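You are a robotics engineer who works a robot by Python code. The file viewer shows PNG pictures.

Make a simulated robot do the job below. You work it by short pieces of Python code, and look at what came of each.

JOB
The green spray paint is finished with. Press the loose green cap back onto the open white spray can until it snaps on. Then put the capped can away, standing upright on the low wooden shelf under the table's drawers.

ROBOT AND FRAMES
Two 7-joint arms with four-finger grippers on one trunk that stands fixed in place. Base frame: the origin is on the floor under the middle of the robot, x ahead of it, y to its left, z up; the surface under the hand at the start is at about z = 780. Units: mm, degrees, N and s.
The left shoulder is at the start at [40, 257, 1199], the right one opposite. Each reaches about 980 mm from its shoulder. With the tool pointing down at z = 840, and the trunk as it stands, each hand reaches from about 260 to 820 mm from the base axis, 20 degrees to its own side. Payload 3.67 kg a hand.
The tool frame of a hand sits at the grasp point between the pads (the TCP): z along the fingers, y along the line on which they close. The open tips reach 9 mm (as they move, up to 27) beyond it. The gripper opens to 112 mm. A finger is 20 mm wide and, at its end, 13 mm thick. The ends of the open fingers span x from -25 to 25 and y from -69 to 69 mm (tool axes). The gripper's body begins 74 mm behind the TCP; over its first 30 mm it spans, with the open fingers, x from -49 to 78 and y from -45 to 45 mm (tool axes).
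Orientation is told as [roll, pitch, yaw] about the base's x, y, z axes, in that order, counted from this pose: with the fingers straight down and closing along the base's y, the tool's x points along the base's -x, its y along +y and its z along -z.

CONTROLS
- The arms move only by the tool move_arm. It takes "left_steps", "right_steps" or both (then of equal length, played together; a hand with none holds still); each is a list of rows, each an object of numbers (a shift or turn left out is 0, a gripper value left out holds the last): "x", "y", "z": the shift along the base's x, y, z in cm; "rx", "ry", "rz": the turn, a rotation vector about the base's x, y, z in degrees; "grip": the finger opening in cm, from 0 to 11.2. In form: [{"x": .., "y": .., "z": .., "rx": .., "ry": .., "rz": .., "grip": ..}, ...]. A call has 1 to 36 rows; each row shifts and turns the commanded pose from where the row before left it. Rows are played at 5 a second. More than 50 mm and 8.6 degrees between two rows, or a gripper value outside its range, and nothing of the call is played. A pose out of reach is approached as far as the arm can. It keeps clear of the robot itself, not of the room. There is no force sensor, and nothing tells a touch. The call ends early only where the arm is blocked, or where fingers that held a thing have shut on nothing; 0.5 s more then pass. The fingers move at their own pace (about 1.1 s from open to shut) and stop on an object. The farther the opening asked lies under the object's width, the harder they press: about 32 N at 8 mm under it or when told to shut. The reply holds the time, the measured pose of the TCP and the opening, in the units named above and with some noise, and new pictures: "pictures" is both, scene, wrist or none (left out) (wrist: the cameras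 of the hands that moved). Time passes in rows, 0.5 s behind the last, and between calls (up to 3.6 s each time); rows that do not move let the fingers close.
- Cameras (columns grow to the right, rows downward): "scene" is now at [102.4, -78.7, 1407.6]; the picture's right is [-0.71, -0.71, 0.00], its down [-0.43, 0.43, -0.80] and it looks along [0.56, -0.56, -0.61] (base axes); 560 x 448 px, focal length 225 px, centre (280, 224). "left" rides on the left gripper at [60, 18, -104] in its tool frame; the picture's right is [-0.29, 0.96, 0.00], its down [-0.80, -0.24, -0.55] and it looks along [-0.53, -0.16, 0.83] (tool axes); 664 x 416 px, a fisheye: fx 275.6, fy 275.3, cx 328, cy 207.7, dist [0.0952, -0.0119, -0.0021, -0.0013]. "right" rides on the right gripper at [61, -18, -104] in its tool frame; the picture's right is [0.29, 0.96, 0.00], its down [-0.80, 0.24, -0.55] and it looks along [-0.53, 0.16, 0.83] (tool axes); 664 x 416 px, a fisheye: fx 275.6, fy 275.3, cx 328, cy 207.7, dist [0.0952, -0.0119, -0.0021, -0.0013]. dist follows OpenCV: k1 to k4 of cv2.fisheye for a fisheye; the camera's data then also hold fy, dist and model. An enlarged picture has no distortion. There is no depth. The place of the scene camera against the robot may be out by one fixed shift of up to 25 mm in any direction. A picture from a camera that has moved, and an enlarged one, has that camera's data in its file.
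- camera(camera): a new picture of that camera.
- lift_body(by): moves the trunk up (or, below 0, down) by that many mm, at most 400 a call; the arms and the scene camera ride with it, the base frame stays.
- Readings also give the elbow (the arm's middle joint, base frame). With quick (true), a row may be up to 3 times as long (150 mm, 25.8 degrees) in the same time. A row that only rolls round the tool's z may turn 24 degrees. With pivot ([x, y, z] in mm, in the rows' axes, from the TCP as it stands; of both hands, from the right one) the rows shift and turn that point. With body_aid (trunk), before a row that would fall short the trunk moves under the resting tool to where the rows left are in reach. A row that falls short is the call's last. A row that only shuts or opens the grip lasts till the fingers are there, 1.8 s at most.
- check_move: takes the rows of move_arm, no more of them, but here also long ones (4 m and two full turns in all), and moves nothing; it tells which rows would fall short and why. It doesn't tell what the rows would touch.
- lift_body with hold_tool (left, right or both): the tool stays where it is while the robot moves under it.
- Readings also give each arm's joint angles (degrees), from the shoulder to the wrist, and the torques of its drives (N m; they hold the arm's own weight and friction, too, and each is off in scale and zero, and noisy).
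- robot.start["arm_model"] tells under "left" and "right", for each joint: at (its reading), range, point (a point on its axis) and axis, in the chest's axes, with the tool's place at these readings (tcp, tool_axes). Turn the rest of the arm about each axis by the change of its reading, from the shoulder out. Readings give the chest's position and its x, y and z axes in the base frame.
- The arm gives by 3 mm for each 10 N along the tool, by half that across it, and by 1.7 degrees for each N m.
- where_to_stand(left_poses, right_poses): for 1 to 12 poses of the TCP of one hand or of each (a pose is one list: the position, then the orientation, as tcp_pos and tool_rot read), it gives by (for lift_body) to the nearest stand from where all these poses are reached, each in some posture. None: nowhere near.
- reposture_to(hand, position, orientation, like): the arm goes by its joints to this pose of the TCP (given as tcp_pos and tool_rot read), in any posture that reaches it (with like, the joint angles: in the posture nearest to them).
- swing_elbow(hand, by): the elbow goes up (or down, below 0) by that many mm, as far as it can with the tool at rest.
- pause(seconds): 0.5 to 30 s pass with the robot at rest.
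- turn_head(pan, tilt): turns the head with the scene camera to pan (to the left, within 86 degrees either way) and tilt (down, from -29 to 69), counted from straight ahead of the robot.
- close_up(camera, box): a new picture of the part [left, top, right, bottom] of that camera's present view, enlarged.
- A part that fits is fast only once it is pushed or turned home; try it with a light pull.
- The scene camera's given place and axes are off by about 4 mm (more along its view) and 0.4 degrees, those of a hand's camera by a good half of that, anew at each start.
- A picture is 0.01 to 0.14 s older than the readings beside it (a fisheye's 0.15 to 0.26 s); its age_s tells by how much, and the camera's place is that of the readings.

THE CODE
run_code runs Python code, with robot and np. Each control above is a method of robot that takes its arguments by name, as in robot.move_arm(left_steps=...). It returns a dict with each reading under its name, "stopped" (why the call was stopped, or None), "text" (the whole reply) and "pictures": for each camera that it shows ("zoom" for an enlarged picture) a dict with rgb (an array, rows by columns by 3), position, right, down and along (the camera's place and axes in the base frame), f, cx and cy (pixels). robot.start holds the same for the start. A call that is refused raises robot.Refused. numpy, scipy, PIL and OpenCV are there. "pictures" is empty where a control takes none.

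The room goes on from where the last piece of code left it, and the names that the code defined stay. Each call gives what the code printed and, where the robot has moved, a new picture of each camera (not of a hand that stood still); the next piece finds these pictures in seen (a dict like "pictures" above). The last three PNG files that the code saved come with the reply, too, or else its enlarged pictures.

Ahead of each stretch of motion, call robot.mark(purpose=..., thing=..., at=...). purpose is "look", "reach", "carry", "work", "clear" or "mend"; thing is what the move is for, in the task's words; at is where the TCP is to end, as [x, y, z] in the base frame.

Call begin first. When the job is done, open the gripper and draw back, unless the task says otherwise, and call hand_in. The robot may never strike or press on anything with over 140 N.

Request:
begin()

```text
The code runs in /workdir/runs/start0.
t: 0.0
left_tcp_pos: [504.0, -62.5, 1114.4]
left_tool_rot: [0.0, 0.0, 0.2]
left_opening: 112.0
left_joint angles: [99.0, 14.7, -81.1, 90.7, -81.2, 100.9, -102.4]
left_joint torques: [26.03, 1.98, 12.54, 0.09, 0.08, 0.06, 0.0]
left_elbow: [385.4, 312.7, 1259.3]
right_tcp_pos: [180.3, -673.1, 1170.4]
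right_tool_rot: [0.1, 0.1, 0.0]
right_opening: 111.9
right_joint angles: [110.5, 5.9, 70.7, 111.5, 64.8, 97.5, 57.5]
right_joint torques: [14.82, -5.86, -11.31, -5.72, -0.24, 0.07, 0.01]
right_elbow: [362.5, -319.1, 1331.7]
trunk travel left (down, up): [-320.0, 194.0]
chest position: [4.9, -2.4, 1198.5]
chest axes: [[1.0, 0.0002, -0.0043], [-0.0002, 1.0, 0.0019], [0.0043, -0.0019, 1.0]]
head pan, tilt: [-44.9, 37.1]
at 0 s; pictures: scene, right, left
```

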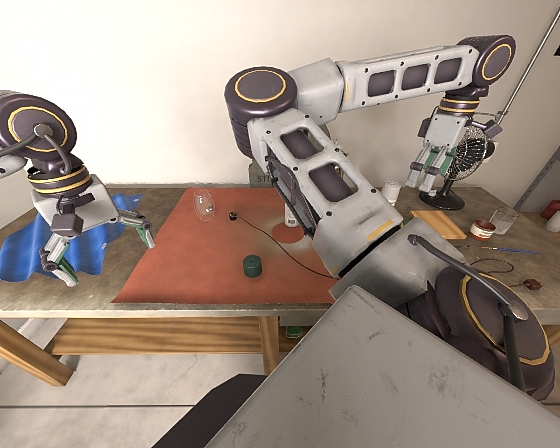

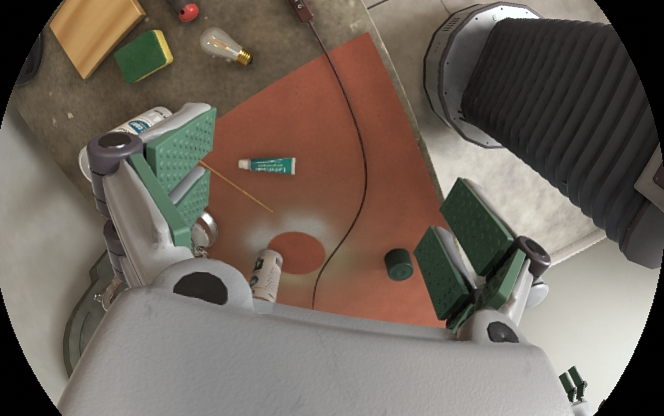

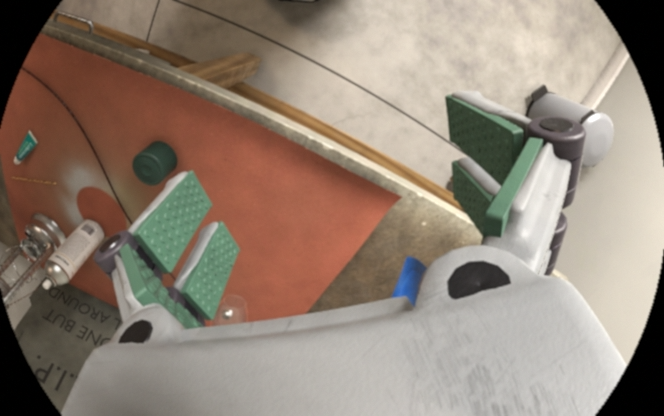

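```python
import numpy as np, json
from PIL import Image
s=robot.start
print(s.keys())
print(s['arm_model'])
for k,v in s['pictures'].items():
    print(k,{a:b for a,b in v.items() if a!='rgb'})
r=robot.close_up(camera='scene',box=[180,140,380,300]); z1=r['pictures']['zoom']
r=robot.close_up(camera='left',box=[0,120,220,340]); z2=r['pictures']['zoom']
r=robot.close_up(camera='right',box=[180,180,440,340]); z3=r['pictures']['zoom']
print({a:b for a,b in z1.items() if a!='rgb'},z1['rgb'].shape)
```

```text
dict_keys(['stopped', 'text', 't', 'left_tcp_pos', 'left_tool_rot', 'left_opening', 'left_joint angles', 'left_joint torques', 'left_elbow', 'right_tcp_pos', 'right_tool_rot', 'right_opening', 'right_joint angles', 'right_joint torques', 'right_elbow', 'trunk travel left (down, up)', 'chest position', 'chest axes', 'head pan, tilt', 'pictures', 'arm_model'])
{'left': {'at': [98.99, 14.66, -81.11, 90.66, -81.2, 100.85, -102.4], 'range': [[-66.0, 170.0], [-23.0, 147.0], [-147.0, 147.0], [2.0, 144.0], [-164.0, 164.0], [-115.0, 115.0], [-172.0, 172.0]], 'point': [[34.9, 183.3, 0.7], [34.9, 258.8, 0.6], [135.6, 285.5, 16.9], [377.7, 316.9, 61.3], [435.6, 202.2, 91.0], [492.9, -58.1, 143.3], [493.3, -58.3, 88.3]], 'axis': [[0.0, -1.0, 0.0019], [-0.1605, 0.0018, 0.987], [-0.9549, -0.2534, -0.1548], [0.1971, -0.1512, -0.9686], [-0.2109, 0.9583, -0.1926], [0.9763, 0.2163, 0.007], [-0.0078, 0.0028, 1.0]], 'slides': [False, False, False, False, False, False, False], 'tcp': [494.6, -58.7, -78.2], 'tool_axes': [[-1.0, -0.0015, -0.0077], [-0.0015, 1.0, -0.0028], [0.0078, -0.0028, -1.0]]}, 'right': {'at': [110.47, 5.87, 70.73, 111.45, 64.83, 97.48, 57.55], 'range': [[-66.0, 170.0], [-23.0, 147.0], [-147.0, 147.0], [2.0, 144.0], [-164.0, 164.0], [-115.0, 115.0], [-172.0, 172.0]], 'point':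 [[34.9, -178.8, 1.4], [34.9, -254.3, 1.5], [133.0, -265.0, 38.7], [355.2, -320.4, 134.2], [312.6, -441.4, 164.5], [167.8, -668.6, 199.4], [168.2, -668.8, 144.4]], 'axis': [[0.0, -1.0, 0.0019], [0.3538, -0.0017, -0.9353], [0.9304, -0.1016, 0.3521], [0.3024, -0.33, -0.8942], [-0.533, -0.8363, 0.1284], [0.8438, -0.5366, 0.0078], [0.0075, -0.0027, -1.0]], 'slides': [False, False, False, False, False, False, False], 'tcp': [169.5, -669.3, -22.1], 'tool_axes': [[-1.0, 0.0, -0.0075], [0.0, 1.0, -0.0027], [0.0075, -0.0027, -1.0]]}}
scene {'position': array([ 102.4,  -78.7, 1407.6]), 'right': array([-0.7063, -0.7079,  0.0017]), 'down': array([-0.4301,  0.4273, -0.7953]), 'along': array([ 0.5622, -0.5624, -0.6063]), 'f': 225.2, 'cx': 280.0, 'cy': 224.0, 'age_s': 0.066}
right {'position': array([ 118.4, -693. , 1274.4]), 'right': array([-2.885e-01,  9.574e-01,  6.000e-04]), 'down': array([0.7973, 0.2399, 0.5538]), 'along': array([ 0.5301,  0.1603, -0.8326]), 'f': 275.6, 'cx': 328.0, 'cy': 207.7, 'fy': 275.3, 'dist': array([ 0.0952, -0.0119, -0.0021, -0.0013]), 'model': 'fisheye', 'age_s': 0.222}
left {'position': array([ 443. ,  -45.2, 1217.5]), 'right': array([2.87e-01, 9.58e-01, 4.00e-04]), 'down': array([ 0.7974, -0.239 ,  0.5542]), 'along': array([ 0.531 , -0.1587, -0.8324]), 'f': 275.6, 'cx': 328.0, 'cy': 207.7, 'fy': 275.3, 'dist': array([ 0.0952, -0.0119, -0.0021, -0.0013]), 'model': 'fisheye', 'age_s': 0.213}
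{'position': array([ 102.4,  -78.7, 1407.6]), 'right': array([-0.7063, -0.7079,  0.0017]), 'down': array([-0.4301,  0.4273, -0.7953]), 'along': array([ 0.5622, -0.5624, -0.6063]), 'f': 630.7, 'cx': 280.0, 'cy': 235.2, 'age_s': 0.066} (448, 560, 3)
at 0 s; pictures: 002_zoom.png, 003_zoom.png, 004_zoom.png
```

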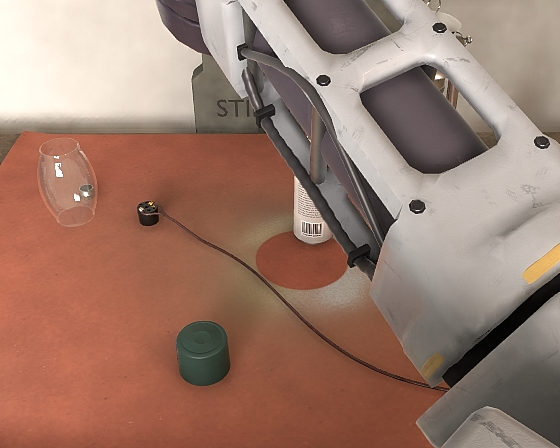

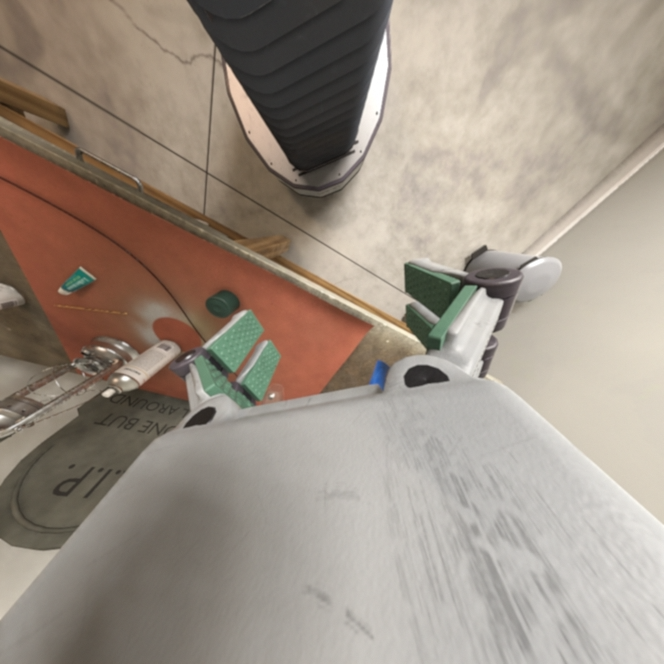

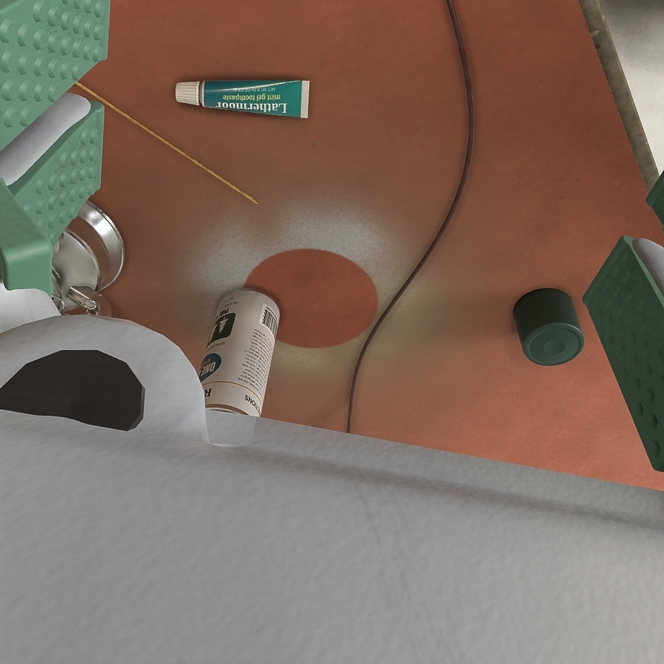

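```python
import cv2
def ray(p,u,v):
    if p.get('model')=='fisheye':
        K=np.array([[p['f'],0,p['cx']],[0,p['fy'],p['cy']],[0,0,1.]])
        xd=(u-p['cx'])/p['f']; yd=(v-p['cy'])/p['fy']; td=np.hypot(xd,yd)
        k=p['dist']; t=td
        for i in range(30):
            f=t*(1+k[0]*t**2+k[1]*t**4+k[2]*t**6+k[3]*t**8)-td
            df=1+3*k[0]*t**2+5*k[1]*t**4+7*k[2]*t**6+9*k[3]*t**8
            t-=f/df
        s=np.sin(t)/max(td,1e-9)
        d=xd*s*p['right']+yd*s*p['down']+np.cos(t)*p['along']
    else:
        d=(u-p['cx'])/p['f']*p['right']+(v-p['cy'])/p.get('fy',p['f'])*p['down']+p['along']
    return d/np.linalg.norm(d)
def onz(p,u,v,z):
    d=ray(p,u,v); return p['position']+d*(z-p['position'][2])/d[2]
def proj(p,X):
    X=np.atleast_2d(np.array(X,float))-p['position']
    x=X@p['right'];y=X@p['down'];z=X@p['along']
    if p.get('model')=='fisheye':
        r=np.hypot(x,y);t=np.arctan2(r,z);k=p['dist']
        td=t*(1+k[0]*t**2+k[1]*t**4+k[2]*t**6+k[3]*t**8)
        return np.c_[p['cx']+p['f']*td*x/r,p['cy']+p['fy']*td*y/r]
    return np.c_[p['cx']+p['f']*x/z,p['cy']+p.get('fy',p['f'])*y/z]
def tri(obs):
    A=np.zeros((3,3));b=np.zeros(3)
    for p,u,v in obs:
        d=ray(p,u,v);M=np.eye(3)-np.outer(d,d);A+=M;b+=M@p['position']
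    X=np.linalg.solve(A,b)
    return X,[np.linalg.norm(np.cross(X-p['position'],ray(p,u,v))).round(1) for p,u,v in obs]
def cu(cam,box):
    return robot.close_up(camera=cam,box=[int(b) for b in box])['pictures']['zoom']
np.set_printoptions(precision=1,suppress=True)
S0=s['pictures']['scene'];R0=s['pictures']['right'];L0=s['pictures']['left']
a1=cu('scene',[212,236,292,300])
a2=cu('left',[25,205,115,305])
a3=cu('right',[365,230,435,300])
print('edge',onz(S0,0,309,780),onz(S0,112,307,780),onz(S0,330,307,780))
print('back',onz(S0,110,188,780),onz(S0,480,186,780))
print('cap',onz(z1,204,366,780),onz(z3,546,310,780))
print('can',onz(z1,313,232,780),onz(z3,250,305,780))
```

```text
edge [985.2 252.2 780. ] [750.8   7.1 780. ] [ 274.7 -471.1  780. ]
back [1623.1 -204.5  780. ] [  112.4 -1763.3   780. ]
cap [ 556.4 -394.7  780. ] [ 527.6 -384.6  780. ]
can [ 652.1 -705.7  780. ] [ 613.1 -694.6  780. ]
at 0 s; pictures: 005_zoom.png, 006_zoom.png, 007_zoom.png
```

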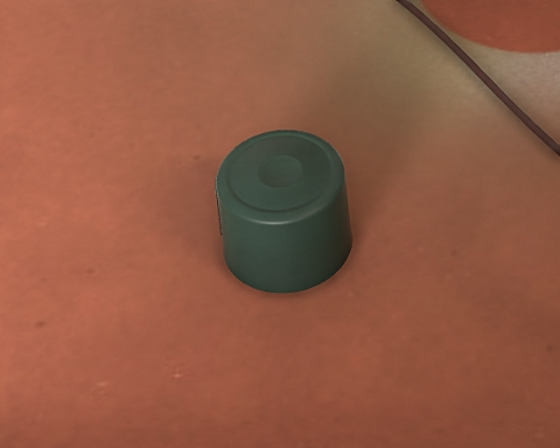

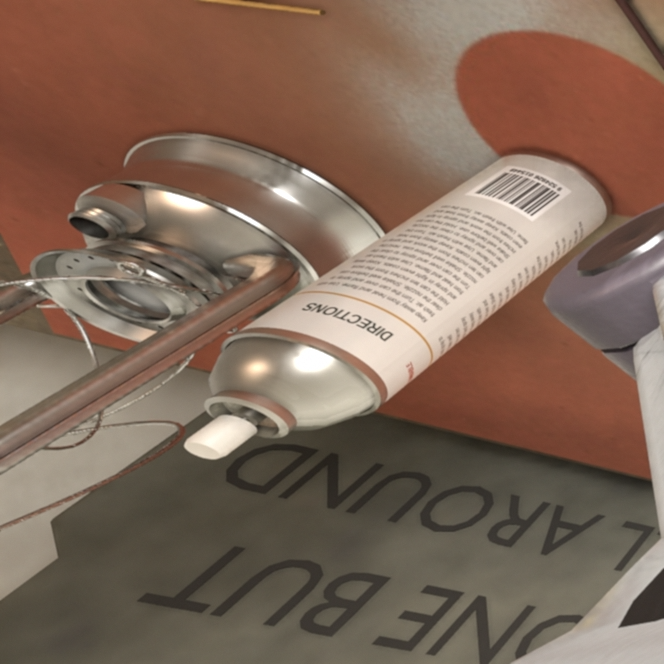

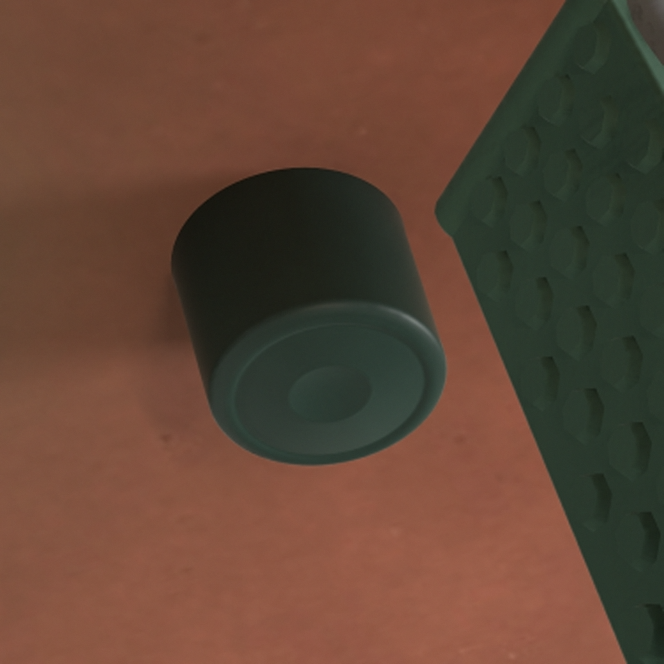

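```python
a4=cu('left',[120,128,190,198])
a5=cu('scene',[0,260,230,444])
a6=cu('scene',[220,290,340,386])
```

```text
at 0 s; pictures: 008_zoom.png, 009_zoom.png, 010_zoom.png
```

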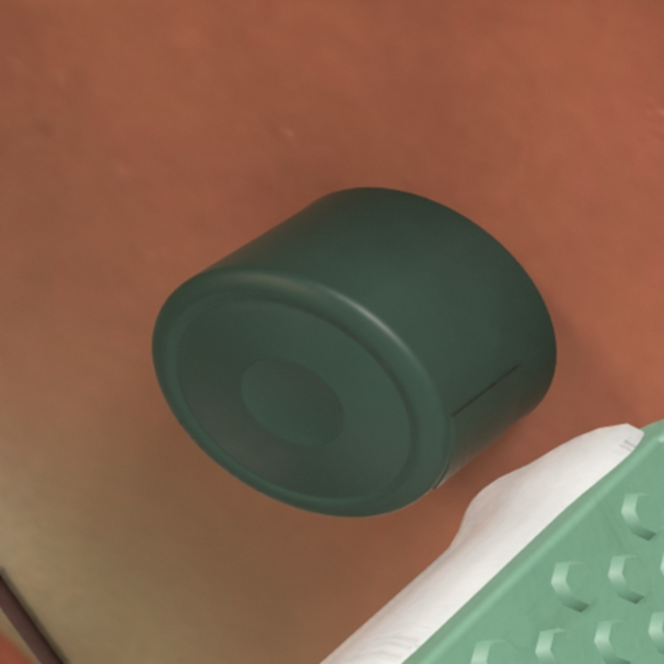

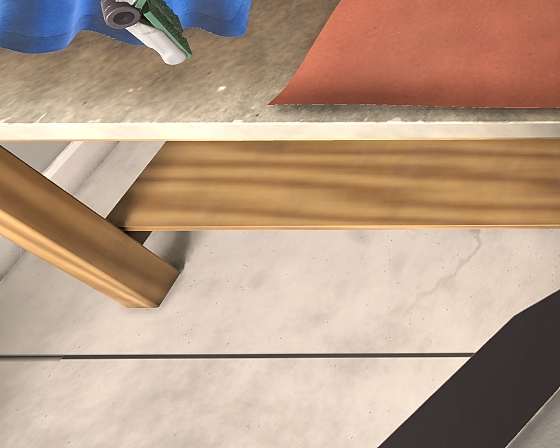

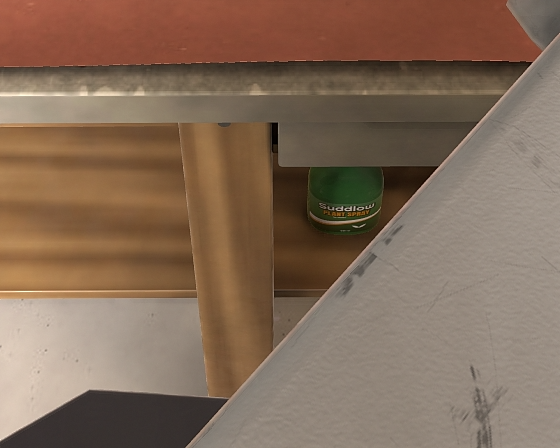

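```python
print(tri([(a3,331,394),(a4,292,402)]))
print(tri([(a3,331,394),(a4,292,402),(a1,280,171)]))
b1=cu('left',[20,0,280,130])
b2=cu('right',[330,0,560,230])
b3=cu('scene',[360,100,560,320])
```

```text
(array([ 524.7, -390.2,  837. ]), [np.float64(0.2), np.float64(0.2)])
(array([ 530.4, -387.4,  842.6]), [np.float64(8.3), np.float64(7.0), np.float64(14.3)])
at 0 s; pictures: 011_zoom.png, 012_zoom.png, 013_zoom.png
```

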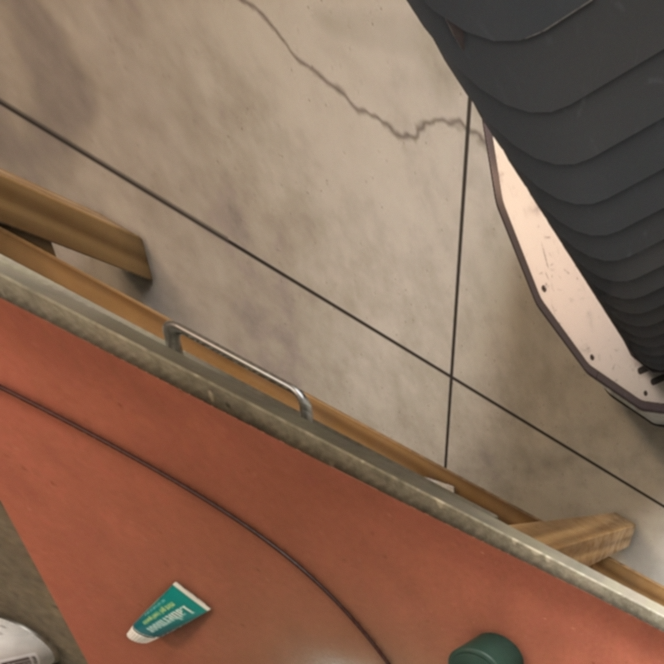

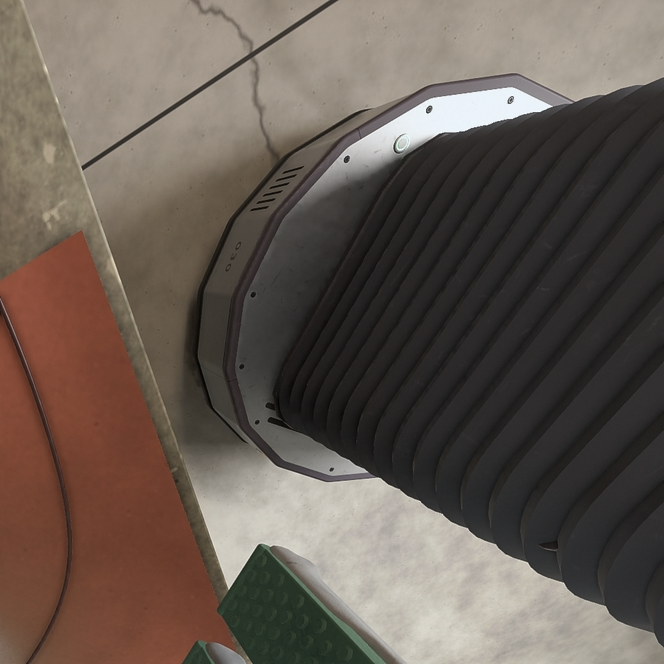

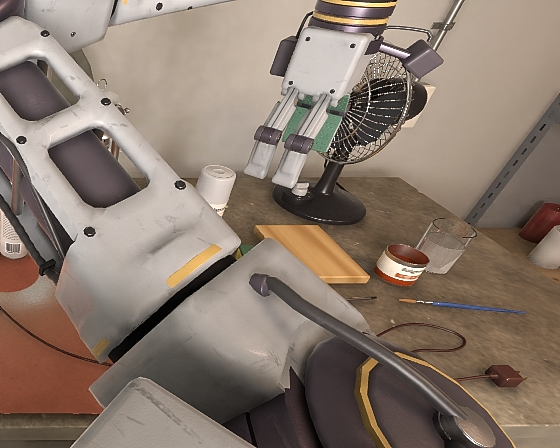

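```python
from scipy.optimize import least_squares
from scipy.spatial.transform import Rotation as Rot
def circ(c,r,n=180,axis=None):
    t=np.linspace(0,2*np.pi,n)
    if axis is None: e1=np.array([1.,0,0]);e2=np.array([0,1.,0])
    else:
        a=np.array(axis,float);a/=np.linalg.norm(a);e1=np.cross(a,[0.3,0.9,0.1]);e1/=np.linalg.norm(e1);e2=np.cross(a,e1)
    return np.array(c,float)+r*(np.outer(np.cos(t),e1)+np.outer(np.sin(t),e2))
def overlay(p,curves,name,scale=1,cols=None):
    im=cv2.resize(np.ascontiguousarray(p['rgb']),None,fx=scale,fy=scale,interpolation=cv2.INTER_CUBIC)
    for i,c in enumerate(curves):
        q=(proj(p,c)+0.5)*scale-0.5
        cv2.polylines(im,[np.round(q*16).astype(np.int32)],False,(cols[i] if cols else (255,255,0)),1,cv2.LINE_AA,4)
    Image.fromarray(im).save(name); return im
def cdist(p,c,r,pts,axis=None):
    q=proj(p,circ(c,r,720,axis))
    out=[]
    for x in pts:
        x=np.array(x,float);a=q[:-1];b=q[1:];ab=b-a
        t=np.clip(((x-a)*ab).sum(1)/((ab**2).sum(1)+1e-12),0,1)
        out.append(np.linalg.norm(a+ab*t[:,None]-x,axis=1).min())
    return np.array(out)
# cap bottom rim
p3=[(172,262),(186,220),(220,190),(260,173),(305,167),(350,174),(385,195),(400,220)]
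p4=[(335,193),(370,187),(420,197),(470,224),(515,264),(545,310),(556,355),(548,390)]
f=lambda x:np.r_[cdist(a3,x[:3],x[3],p3),cdist(a4,x[:3],x[3],p4)]
o=least_squares(f,[525,-390,782,32]);print(o.x,np.abs(o.fun).max())
capb=o.x
i1=overlay(a3,[circ(o.x[:3],o.x[3]),circ([*o.x[:2],837],o.x[3]-1.5)],'o1.png')
i2=overlay(a4,[circ(o.x[:3],o.x[3]),circ([*o.x[:2],837],o.x[3]-1.5)],'o2.png')
b4=cu('right',[228,236,304,312])
Image.fromarray(b4['rgb']).save('o3.png')
```

```text
[ 525.1 -390.4  784.8   33. ] 2.549295782077375
at 0 s; pictures: o1.png, o2.png, o3.png
```

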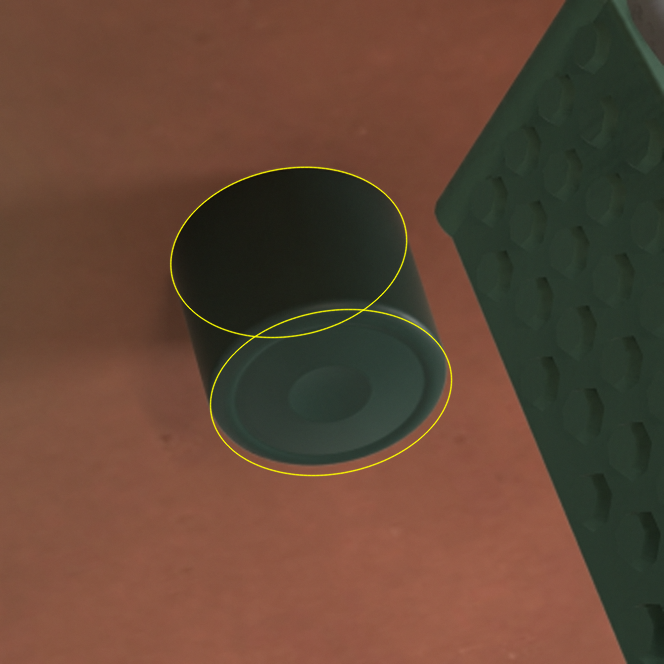

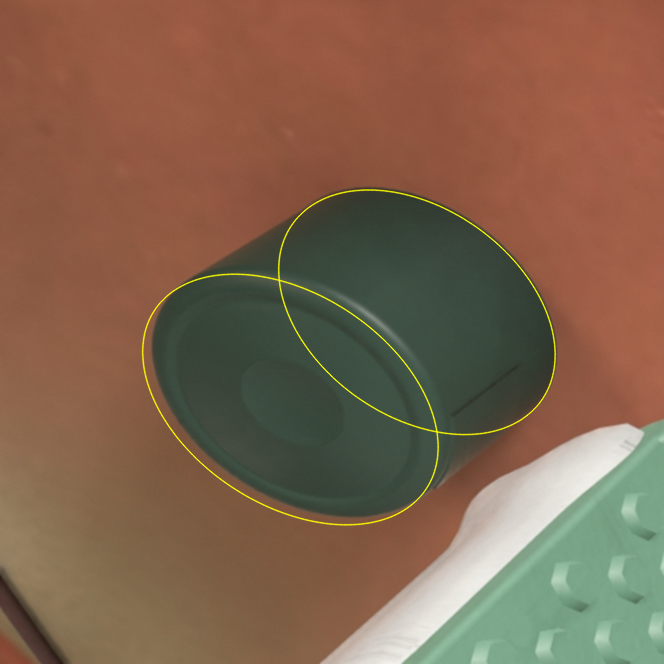

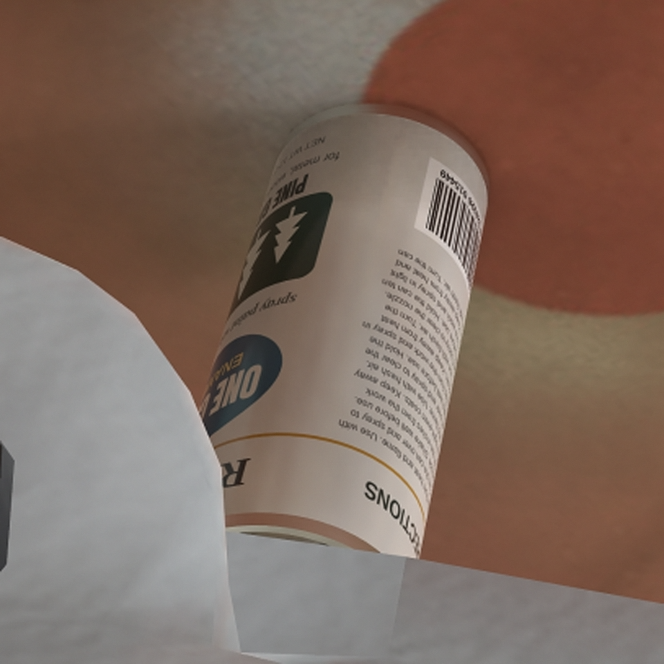

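```python
pb4=[(290,135),(320,113),(365,104),(410,110),(450,131),(478,162),(488,190)]
pa2=[(500,158),(520,153),(550,157),(580,172),(600,192),(607,210)]
tb4=[(228,527),(270,526),(310,532),(345,544)]
ta2=[(222,348),(235,335),(265,332),(310,341),(350,363),(378,392),(378,408)]
f=lambda x:np.r_[cdist(b4,x[:3],x[3],pb4),cdist(a2,x[:3],x[3],pa2),cdist(b4,[x[0],x[1],x[4]],x[5],tb4),cdist(a2,[x[0],x[1],x[4]],x[5],ta2)]
o=least_squares(f,[615,-695,784,33,940,31]);print(o.x,np.abs(o.fun).max())
canp=o.x
cx,cy=o.x[:2]
for nm,(u,v) in dict(nozzle=(203,451),cup=(247,417)).items():
    d=ray(a2,u,v);P=a2['position'];t=((np.array([cx,cy])-P[:2])@d[:2])/(d[:2]@d[:2]);print(nm,P+t*d)
overlay(a2,[circ(o.x[:3],o.x[3]),circ([cx,cy,o.x[4]],o.x[5])],'o1.png')
overlay(b4,[circ(o.x[:3],o.x[3]),circ([cx,cy,o.x[4]],o.x[5])],'o2.png')
# scene shift
b5=cu('scene',[250,190,330,254])
Image.fromarray(b5['rgb']).save('o3.png')
```

```text
[ 612.8 -694.2  789.4   32.5  937.1   32.6] 3.5016602016657266
nozzle [ 614.5 -693.7  980.8]
cup [ 613.9 -693.9  962.6]
at 0 s; pictures: o1.png, o2.png, o3.png
```

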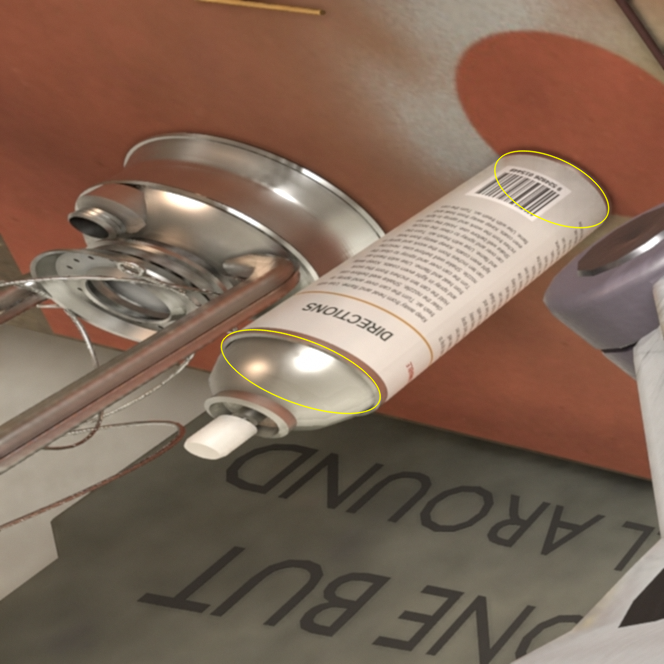

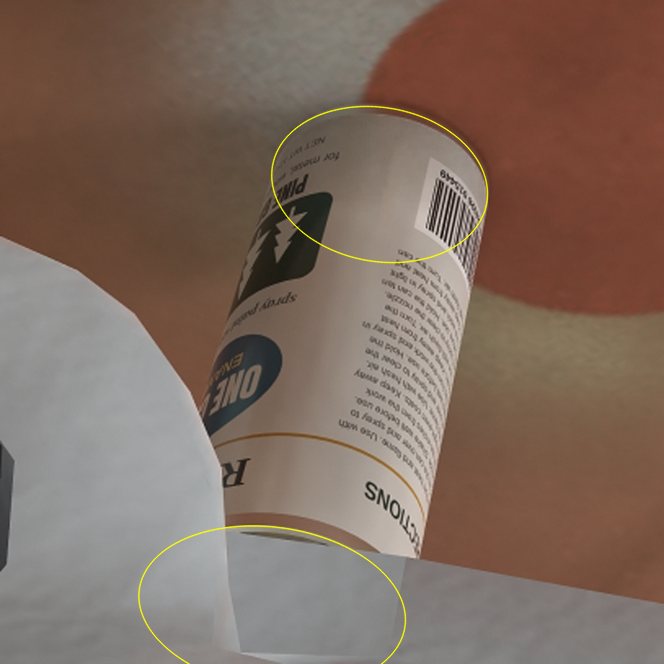

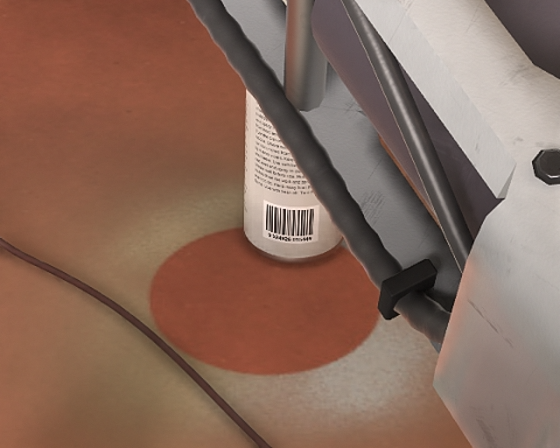

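```python
def sh(p,d):
    q=dict(p);q['position']=p['position']+d;return q
pa1=[(225,258),(232,273),(252,287),(283,293),(315,287),(340,270),(351,248)]
pb5=[(247,245),(262,257),(290,263),(320,259),(338,249)]
def f(d):
    return np.r_[cdist(sh(a1,d),capb[:3],33,pa1)*900/a1['f'],(proj(sh(a1,d),[525,-390.3,835])[0]-[280,171])*900/a1['f'],cdist(sh(b5,d),[613.5,-694,785],32.7,pb5)*1000/b5['f'],0.03*d]
o=least_squares(f,[0,0,0.]);print(o.x,o.fun);dS=o.x
N=np.array([1,-1,0])/2**.5;Lf=np.array([1,1,0])/2**.5;Z=np.array([0,0,1.])
def T(X): X=np.array(X);return np.array([X@N,X@Lf,X[2]])
def B(n,l,z): return n*N+l*Lf+z*Z
print('table edge left cam',T(onz(b1,0,254,782)),T(onz(b1,664,617,782)))
print('table edge right cam',T(onz(b2,22,0,782)),T(onz(b2,220,575,782)))
print('table edge scene',T(onz(sh(a5,dS),0,124,782)),T(onz(sh(a6,dS),400,95,782)))
print('floor legs: mid (left cam)',T(onz(b1,633,519,0)),T(onz(b1,630,548,0)),T(onz(b1,620,513,0)),'right',T(onz(b1,141,236,0)),T(onz(b1,151,279,0)))
print('left leg',T(onz(sh(a5,dS),127,307,0)),T(onz(sh(a5,dS),158,307,0)),T(onz(sh(a5,dS),180,270,0)))
for z in [150,200,250,300,350,400,450]:
    print(z,'shelf edge scene',T(onz(sh(a6,dS),100,291,z)),T(onz(sh(a5,dS),200,226,z)),'left',T(onz(b1,0,229,z)),T(onz(b1,400,442,z)),T(onz(b1,664,586,z)))
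print('cap',T([525,-390,785]),'can',T([614,-694,785]),'shoulder',T([40,-257,1199]),T([40,257,1199]))
for z in [650,700,740]: print('handle',z,T(onz(b1,170,327,z)),T(onz(b1,305,396,z)))
```

```text
[-25.7   1.1  -4.6] [ 1.   0.   0.2  0.6  1.2  1.3  0.4 -0.3  0.4  1.6  0.7  0.9  1.9  1.9
 -0.8  0.  -0.1]
table edge left cam [ 476.8 -308.6  782. ] [491.9 273.1 782. ]
table edge right cam [ 494.4 -518.5  782. ] [495.4 -37.1 782. ]
table edge scene [488.8 842.  782. ] [492.8 -79.1 782. ]
floor legs: mid (left cam) [522.9  58.2   0. ] [603.3  77.    0. ] [526.8  17.8   0. ] right [  529.8 -1080.2     0. ] [  599.8 -1082.2     0. ]
left leg [ 534.2 1199.7   -0. ] [ 534.3 1132.6    0. ] [ 605.6 1136.8    0. ]
150 shelf edge scene [640.6 200.3 150. ] [ 636.6 1033.5  150. ] left [  624.5 -1147.7   150. ] [ 617.8 -469.6  150. ] [619.8 225.7 150. ]
200 shelf edge scene [619.4 192.3 200. ] [615.5 992.2 200. ] left [  611.4 -1080.7   200. ] [ 605.  -434.5  200. ] [606.9 228.3 200. ]
250 shelf edge scene [598.1 184.3 250. ] [594.5 950.9 250. ] left [  598.3 -1013.8   250. ] [ 592.2 -399.3  250. ] [594.1 230.9 250. ]
300 shelf edge scene [576.9 176.2 300. ] [573.4 909.7 300. ] left [ 585.3 -946.9  300. ] [ 579.5 -364.1  300. ] [581.2 233.5 300. ]
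350 shelf edge scene [555.7 168.2 350. ] [552.4 868.4 350. ] left [ 572.2 -880.   350. ] [ 566.7 -329.   350. ] [568.3 236.1 350. ]
400 shelf edge scene [534.5 160.2 400. ] [531.3 827.1 400. ] left [ 559.1 -813.   400. ] [ 553.9 -293.8  400. ] [555.5 238.7 400. ]
450 shelf edge scene [513.3 152.2 450. ] [510.3 785.9 450. ] left [ 546.  -746.1  450. ] [ 541.2 -258.6  450. ] [542.6 241.3 450. ]
cap [647.   95.5 785. ] can [924.9 -56.6 785. ] shoulder [ 210.  -153.4 1199. ] [-153.4  210.  1199. ]
handle 650 [ 499.8 -347.6  650. ] [ 496.  -220.6  650. ]
handle 700 [ 486.2 -292.2  700. ] [ 482.8 -176.4  700. ]
handle 740 [ 475.3 -247.9  740. ] [ 472.1 -141.   740. ]
at 0 s; pictures: none, as the robot has not moved
```

```python
robot.mark(purpose="look",thing="low wooden shelf under the table's drawers",at=[180,-673,1170])
r=robot.turn_head(pan=-22,tilt=52)
S1=r['pictures']['scene'];print({a:b for a,b in S1.items() if a!='rgb'})
print(proj(sh(S1,dS),[B(600,0,280),B(600,-600,280),B(500,-600,780),B(500,0,780)]))
```

```text
{'position': array([ 110.6,  -36.9, 1381.7]), 'right': array([-0.4, -0.9, -0. ]), 'down': array([-0.7,  0.3, -0.6]), 'along': array([ 0.6, -0.2, -0.8]), 'f': 225.2, 'cx': 280.0, 'cy': 224.0, 'age_s': 0.071}
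[[325.5 284.4]
 [455.7 334.3]
 [583.  329.2]
 [342.4 248.1]]
at 1 s; pictures: scene
```

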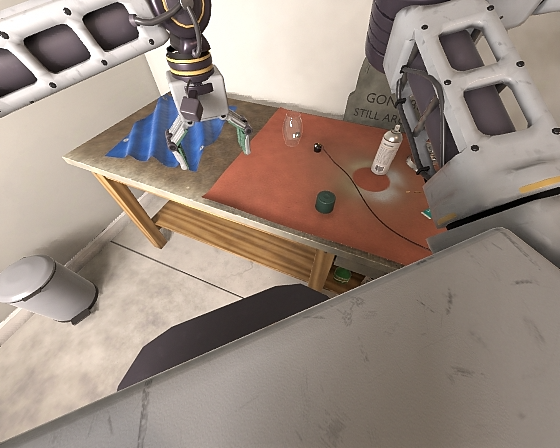

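```python
c1=cu('scene',[345,112,439,187])
c2=cu('scene',[300,232,394,307])
c3=cu('left',[0,190,110,360])
i=overlay(sh(c1,dS),[circ([614,-694,785],32.7),circ([614,-694,937],32.7),circ([614,-694,981],6)],'o1.png')
Image.fromarray(c2['rgb']).save('o2.png');Image.fromarray(c3['rgb']).save('o3.png')
AM=s['arm_model']
def fk(side,q,chest,cax):
    m=AM[side];Rr=np.eye(3);t=np.zeros(3);pts=[];axs=[]
    for i in range(7):
        p=Rr@np.array(m['point'][i])+t;a=Rr@np.array(m['axis'][i]);a/=np.linalg.norm(a)
        pts.append(p);axs.append(a)
        Ri=Rot.from_rotvec(a*np.radians(q[i]-m['at'][i])).as_matrix()
        Rr=Ri@Rr;t=Ri@(t-p)+p
    C=np.array(cax).T;c=np.array(chest)
    tcp=C@(Rr@np.array(m['tcp'])+t)+c
    Rt=C@Rr@np.array(m['tool_axes']).T
    return tcp,Rt,np.array(pts)@C.T+c,np.array(axs)@C.T
R00=np.diag([-1.,1,-1])
def rpy2R(r): return Rot.from_euler('xyz',r,degrees=True).as_matrix()@R00
def R2rpy(Rm): return Rot.from_matrix(Rm@R00).as_euler('xyz',degrees=True)
print(fk('right',r['right_joint angles'],r['chest position'],r['chest axes']))
print(r['text'])
```

```text
(array([ 173.9, -671.6, 1174.7]), array([[-1., -0.,  0.],
       [-0.,  1.,  0.],
       [-0.,  0., -1.]]), array([[  39.8, -181.2, 1199.4],
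       [  39.8, -256.7, 1199.4],
       [ 138. , -267.5, 1236.2],
       [ 360.6, -323.2, 1330.7],
       [ 318.1, -444.3, 1361. ],
       [ 173.5, -671.5, 1396.2],
       [ 173.6, -671.6, 1341.2]]), array([[ 0. , -1. ,  0. ],
       [ 0.4,  0. , -0.9],
       [ 0.9, -0.1,  0.3],
       [ 0.3, -0.3, -0.9],
       [-0.5, -0.8,  0.1],
       [ 0.8, -0.5,  0. ],
       [ 0. ,  0. , -1. ]]))
t: 1.3
left_tcp_pos: [503.9, -62.4, 1113.9]
left_tool_rot: [0.0, 0.1, 0.2]
left_opening: 112.0
left_joint angles: [99.0, 14.7, -81.1, 90.7, -81.2, 100.9, -102.4]
left_joint torques: [26.07, 1.35, 12.41, 0.23, 0.05, -0.01, -0.07]
left_elbow: [385.4, 312.7, 1259.3]
right_tcp_pos: [180.1, -673.0, 1170.6]
right_tool_rot: [0.1, 0.1, 0.0]
right_opening: 111.9
right_joint angles: [110.5, 5.9, 70.7, 111.4, 64.7, 97.5, 57.5]
right_joint torques: [14.97, -5.88, -11.09, -5.76, -0.21, 0.09, 0.0]
right_elbow: [362.5, -319.1, 1331.7]
trunk travel left (down, up): [-320.0, 194.0]
chest position: [4.9, -2.4, 1198.5]
chest axes: [[1.0, 0.0, -0.0043], [0.0, 1.0, 0.0019], [0.0043, -0.0019, 1.0]]
head pan, tilt: [-22.1, 52.0]
at 1 s; pictures: o1.png, o2.png, o3.png
```

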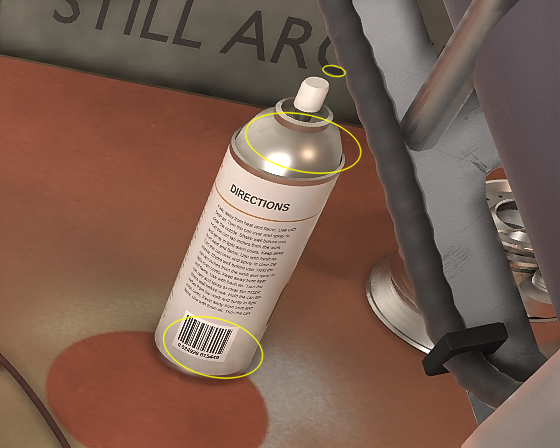

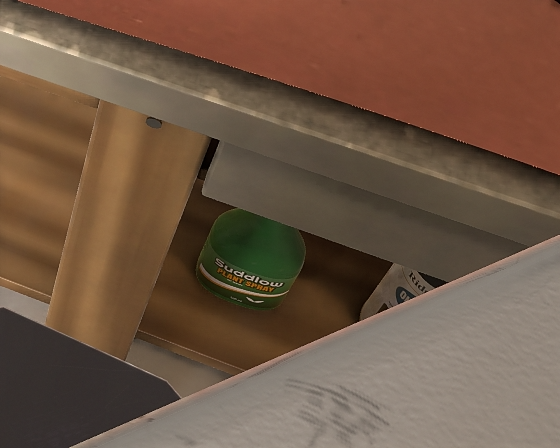

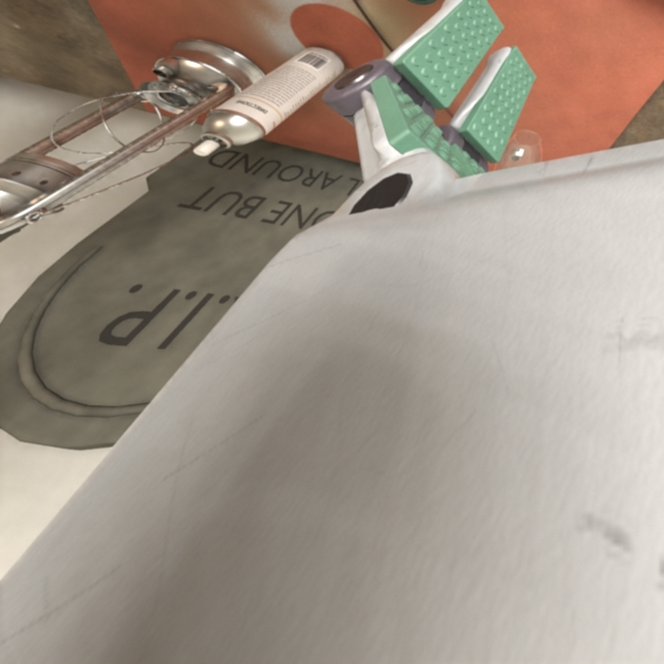

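```python
la2=[(125,160),(140,142),(190,132),(250,141),(310,170),(360,205),(385,235)]
lz3=[(85,200),(110,215),(125,245),(120,272),(103,290)]
o=least_squares(lambda x:np.r_[cdist(a2,[x[0],x[1],787],x[2],la2),cdist(z3,[x[0],x[1],787],x[2],lz3)*2],[560,-860,75]);print('lantern',o.x,np.abs(o.fun).max(),T([*o.x[:2],0]))
# scene offset with this head pose
pc1=[(157,345),(170,366),(200,379),(230,378),(248,368)];tc1=[(233,140),(240,160),(265,175),(300,181),(330,175),(342,160)]
c4=cu('scene',[278,165,372,240]);Image.fromarray(c4['rgb']).save('o1.png')
def onn(p,u,v,n):
    d=ray(p,u,v);return p['position']+d*(n-p['position']@N)/(d@N)
for n in [500,510,520,530]:
    print(n,'drawer corner',T(onn(sh(a6,dS),278,166,n)),T(onn(sh(c2,dS),202,196,n)), 'leg',T(onn(sh(c2,dS),100,101,n)),T(onn(sh(c2,dS),209,139,n)))
for z in [250,280,310]:
    print(z,'bottle front',T(onz(sh(a6,dS),345,237,z)),T(onz(sh(c2,dS),232,310,z)),'can2',T(onz(sh(c2,dS),362,315,z)))
print('left cam drawer corner', tri([(b1,453,486),(sh(a6,dS),278,166)]),T(tri([(b1,453,486),(sh(a6,dS),278,166)])[0]))
for z in [900,1000,1100,1150]: print(z,proj(c3,[*o.x[:2],z]))
c5=cu('right',[60,190,240,370]);Image.fromarray(c5['rgb']).save('o2.png')
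print(robot.check_move(right_steps=[dict(x=34.5,y=28.3,z=-20,rz=-45),dict(z=-15),dict(z=22),dict(x=8.9,y=-30.4),dict(z=-7)])['text'])
```

```text
lantern [ 579.1 -902.5   74.5] 6.728562872990567 [1047.7 -228.7    0. ]
500 drawer corner [500.    0.  680.1] [500.    5.1 665.8] leg [500.   75.8 727.2] [500.   12.9 727.1]
510 drawer corner [510.    0.  661.6] [510.    4.3 648.6] leg [510.   76.8 711.5] [510.   12.4 711.4]
520 drawer corner [520.    0.  643.1] [520.    3.6 631.5] leg [520.   77.8 695.8] [520.   11.9 695.7]
530 drawer corner [530.    0.1 624.6] [530.    2.9 614.3] leg [530.   78.8 680.1] [530.   11.4 680.1]
250 bottle front [653.5 -72.  250. ] [643.7 -64.9 250. ] can2 [ 683.6 -171.3  250. ]
280 bottle front [639.3 -70.1 280. ] [628.8 -62.3 280. ] can2 [ 667.7 -165.8  280. ]
310 bottle front [625.2 -68.3 310. ] [614.  -59.6 310. ] can2 [ 651.8 -160.3  310. ]
left cam drawer corner (array([ 337.4, -340.5,  730.5]), [np.float64(6.2), np.float64(6.2)]) [479.3  -2.2 730.5]
900 [[143.3 117.4]]
1000 [[ 38.3 178.1]]
1100 [[-124.   271.9]]
1150 [[-243.7  341.1]]
right hand would fall short: row 1, 2, 3, 4 (row 1: the arm would meet the robot's body; short by 34.0 mm and 3.0 degrees; another posture of the arm reaches the last pose; with body_aid the robot looks for a place from which the rows are in reach)
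at 1 s; pictures: scene, o1.png, o2.png
```

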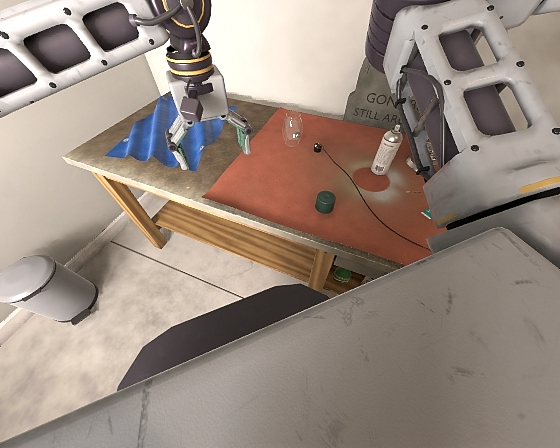

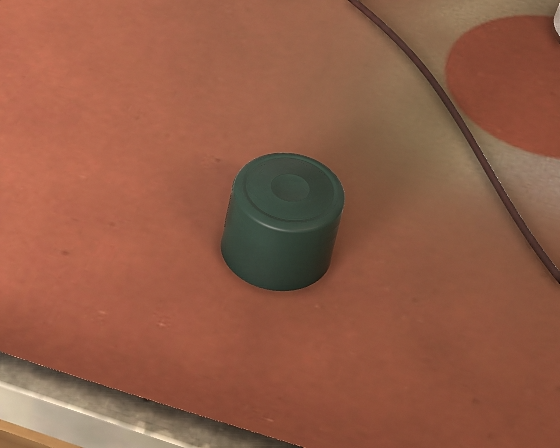

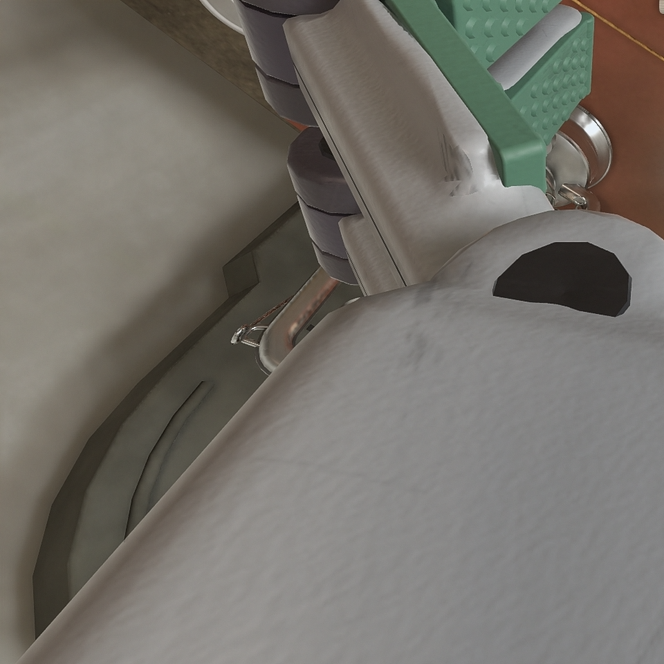

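```python
CH=np.array(r['chest position']);CA=np.array(r['chest axes'])
RG=np.array(AM['right']['range'])
def swiv(pts):
    S,E,W=pts[1],pts[3],pts[5];a=(W-S)/np.linalg.norm(W-S)
    dn=-Z+a*(a@Z);dn/=np.linalg.norm(dn);out=np.cross(dn,a)
    e=E-S;return np.degrees(np.arctan2(e@out,e@dn))  # 0 down, +90 right of the line
def ik(pos,Rt,sw,q0,dz=0,side='right',elb=None):
    def f(q):
        t,Rm,pts,_=fk(side,q,CH+[0,0,dz],CA)
        e=np.degrees(Rot.from_matrix(Rm@Rt.T).as_rotvec())
        ex=[0.3*((swiv(pts)-sw+180)%360-180)] if sw is not None else 0.02*(q-q0)
        return np.r_[t-pos,3*e,ex]
    o=least_squares(f,np.clip(q0,RG[:,0]+.1,RG[:,1]-.1),bounds=(RG[:,0],RG[:,1]),max_nfev=60)
    return o.x,np.abs(o.fun[:6]).max(),fk(side,o.x,CH+[0,0,dz],CA)[2]
def Rtool(az,down,roll=0):
    # fingers point to azimuth az, 'down' degrees below level; camera underneath for roll=0
    return Rot.from_euler('z',az,degrees=True).as_matrix()@Rot.from_euler('y',-(90-down),degrees=True).as_matrix()@R00@Rot.from_euler('z',roll,degrees=True).as_matrix()
rng=np.random.default_rng(0)
def allik(pos,Rt,sws,dz=0,n=8):
    for sw in sws:
        sols=[]
        for k in range(n):
            q,e,pts=ik(np.array(pos,float),Rt,sw,rng.uniform(RG[:,0],RG[:,1])*0.7,dz)
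            if e<0.5 and abs(swiv(pts)-sw)<3 and not any(np.abs(q-x).max()<3 for x in sols):
                sols.append(q);print('  sw',sw,q.round(0),'elbow',pts[3].round(0),'T',T(pts[3]).round(0))
print('now',swiv(fk('right',r['right_joint angles'],CH,CA)[2]))
print('cap');allik([525,-390,818],Rtool(-40,90),[0,45,90,130])
print('on can');allik([614,-694,970],Rtool(-40,90),[0,45,90,130])
print('side');allik([614,-694,895],Rtool(-40,30),[0,45,90])
print('shelf');allik(B(680,-330,390),Rtool(-60,25),[0,45,90,130],dz=-250)
```

```text
now -100.56830916769064
cap
  sw 45 [  16.   41.  -12.  101.   45. -106.   57.] elbow [ 146. -482.  949.] T [ 444. -238.  949.]
  sw 45 [  16.   41.  -12.  101. -135.  106. -123.] elbow [ 146. -482.  949.] T [ 444. -238.  949.]
  sw 90 [ 61.  69. -77. 101.  77. -78.  73.] elbow [ 180. -573. 1130.] T [ 533. -278. 1130.]
  sw 90 [  61.   69.  -77.  101. -103.   78. -107.] elbow [ 180. -573. 1130.] T [ 532. -278. 1130.]
  sw 130 [-58. 128.  24. 101. 105. -49.  72.] elbow [ 247. -526. 1294.] T [ 547. -198. 1294.]
on can
  sw 0 [  61.   34.   17.   43.   -0. -110.    3.] elbow [ 306. -459. 1087.] T [ 541. -108. 1087.]
  sw 45 [  63.   51.  -26.   43. -133.  104. -163.] elbow [ 260. -521. 1119.] T [ 552. -184. 1119.]
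  sw 45 [  63.   51.  -26.   43.   47. -104.   17.] elbow [ 260. -521. 1119.] T [ 552. -184. 1119.]
  sw 90 [ 89.  60. -89.  43.  90. -89.  23.] elbow [ 241. -546. 1196.] T [ 557. -216. 1196.]
  sw 90 [  89.   60.  -89.   43.  -90.   89. -157.] elbow [ 241. -546. 1196.] T [ 557. -216. 1196.]
  sw 130 [ 114.   53. -147.   43.  128.  -77.   19.] elbow [ 257. -527. 1265.] T [ 554. -190. 1265.]
  sw 130 [-66. 127.  32.  44. 129. -76.  18.] elbow [ 258. -526. 1266.] T [ 554. -190. 1266.]
side
  sw 0 [ 16.  12.  35.  93.  -4. -53.   4.] elbow [ 160. -345.  880.] T [ 358. -131.  880.]
  sw 45 [  1.  43.  12.  93.   6. -53.  43.] elbow [  76. -502.  948.] T [ 409. -301.  948.]
  sw 90 [  8.  77. -24.  93.  14. -47.  82.] elbow [  82. -596. 1114.] T [ 480. -364. 1114.]
shelf
  sw 0 [ -7. -17.  68.  95.  35. -15. -38.] elbow [  12. -183.  605.] T [ 138. -121.  605.]
  sw 45 [-34.   5.  36.  95. -47. -21.  80.] elbow [-134. -305.  646.] T [ 121. -310.  646.]
  sw 45 [ -34.    5.   36.   95.  133.   21. -100.] elbow [-134. -305.  646.] T [ 121. -310.  646.]
  sw 90 [-49.  37.  13.  95. -47. -45. 118.] elbow [-150. -472.  744.] T [ 228. -440.  744.]
  sw 130 [-49.  67. -13.  95. -33. -63. 144.] elbow [ -46. -578.  833.] T [ 376. -442.  833.]
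  sw 130 [-49.  67. -13.  95. 147.  63. -36.] elbow [ -46. -578.  833.] T [ 376. -442.  833.]
at 1 s; pictures: none, as the robot has not moved
```

```python
def oncyl(p,u,v,c,rad):
    d=ray(p,u,v);P=p['position'];a=d[:2]@d[:2];w=P[:2]-np.array(c[:2]);b=2*w@d[:2];cc=w@w-rad**2
    t=(-b-np.sqrt(max(b*b-4*a*cc,0)))/(2*a);X=P+t*d;return X,np.degrees(np.arctan2(X[1]-c[1],X[0]-c[0]))
for uv in [(452,415),(520,365),(435,488)]: print(oncyl(a4,*uv,capb,32.5))
q0=np.array(r['right_joint angles'])
for az in [-20,-40]:
  for sw in [70]:
    q1,e,pts=ik(np.array([525,-390,930.]),Rtool(az,90),sw,np.array([61,69,-77,101,77,-78,73.]))
    print(az,sw,q1,e)
    for t in np.linspace(0,1,9):
        tc,Rm,pts,_=fk('right',q0+(q1-q0)*t,CH,CA);print('  ',tc.round(0),Rm[:,2].round(2),'E',pts[3].round(0),'W',pts[5].round(0))
```

```text
(array([ 539.3, -361.1,  831.7]), np.float64(64.08911632410998))
(array([ 540.2, -361.6,  800.7]), np.float64(62.2550679100726))
(array([ 554. , -375.5,  833.7]), np.float64(27.215609768099895))
-20 70 [  39.9   63.9  -36.6  105.9   72.4 -101.1   50.6] 5.684341886080801e-13
   [ 174. -672. 1175.] [ 0.  0. -1.] E [ 361. -323. 1331.] W [ 173. -672. 1396.]
   [  46. -756. 1283.] [-0.5 -0.5 -0.8] E [ 365. -363. 1285.] W [ 145. -653. 1452.]
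   [ -17. -753. 1479.] [-0.8 -0.6 -0.1] E [ 360. -400. 1239.] W [ 153. -614. 1507.]
   [  50. -658. 1679.] [-0.7 -0.4  0.6] E [ 345. -434. 1196.] W [ 199. -561. 1547.]
   [ 243. -510. 1772.] [-0.1 -0.   1. ] E [ 321. -465. 1157.] W [ 276. -503. 1554.]
   [ 480. -372. 1690.] [0.5 0.3 0.8] E [ 290. -494. 1125.] W [ 368. -450. 1516.]
   [ 646. -299. 1450.] [0.9 0.5 0.1] E [ 254. -520. 1101.] W [ 455. -410. 1430.]
   [ 658. -313. 1154.] [ 0.7  0.3 -0.7] E [ 213. -543. 1087.] W [ 513. -389. 1303.]
   [ 525. -390.  930.] [ 0. -0. -1.] E [ 170. -564. 1084.] W [ 525. -390. 1152.]
-40 70 [  39.9   63.9  -36.6  105.9   72.4 -101.1   70.6] 7.46787858619627e-12
   [ 174. -672. 1175.] [ 0.  0. -1.] E [ 361. -323. 1331.] W [ 173. -672. 1396.]
   [  46. -756. 1283.] [-0.5 -0.5 -0.8] E [ 365. -363. 1285.] W [ 145. -653. 1452.]
   [ -17. -753. 1479.] [-0.8 -0.6 -0.1] E [ 360. -400. 1239.] W [ 153. -614. 1507.]
   [  50. -658. 1679.] [-0.7 -0.4  0.6] E [ 345. -434. 1196.] W [ 199. -561. 1547.]
   [ 243. -510. 1773.] [-0.1 -0.   1. ] E [ 321. -465. 1157.] W [ 276. -503. 1554.]
   [ 481. -372. 1690.] [0.5 0.3 0.8] E [ 290. -494. 1125.] W [ 368. -450. 1516.]
   [ 646. -299. 1450.] [0.9 0.5 0.1] E [ 254. -520. 1101.] W [ 455. -410. 1430.]
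   [ 658. -313. 1154.] [ 0.7  0.3 -0.7] E [ 213. -543. 1087.] W [ 513. -389. 1303.]
   [ 525. -390.  930.] [-0. -0. -1.] E [ 170. -564. 1084.] W [ 525. -390. 1152.]
at 1 s; pictures: none, as the robot has not moved
```

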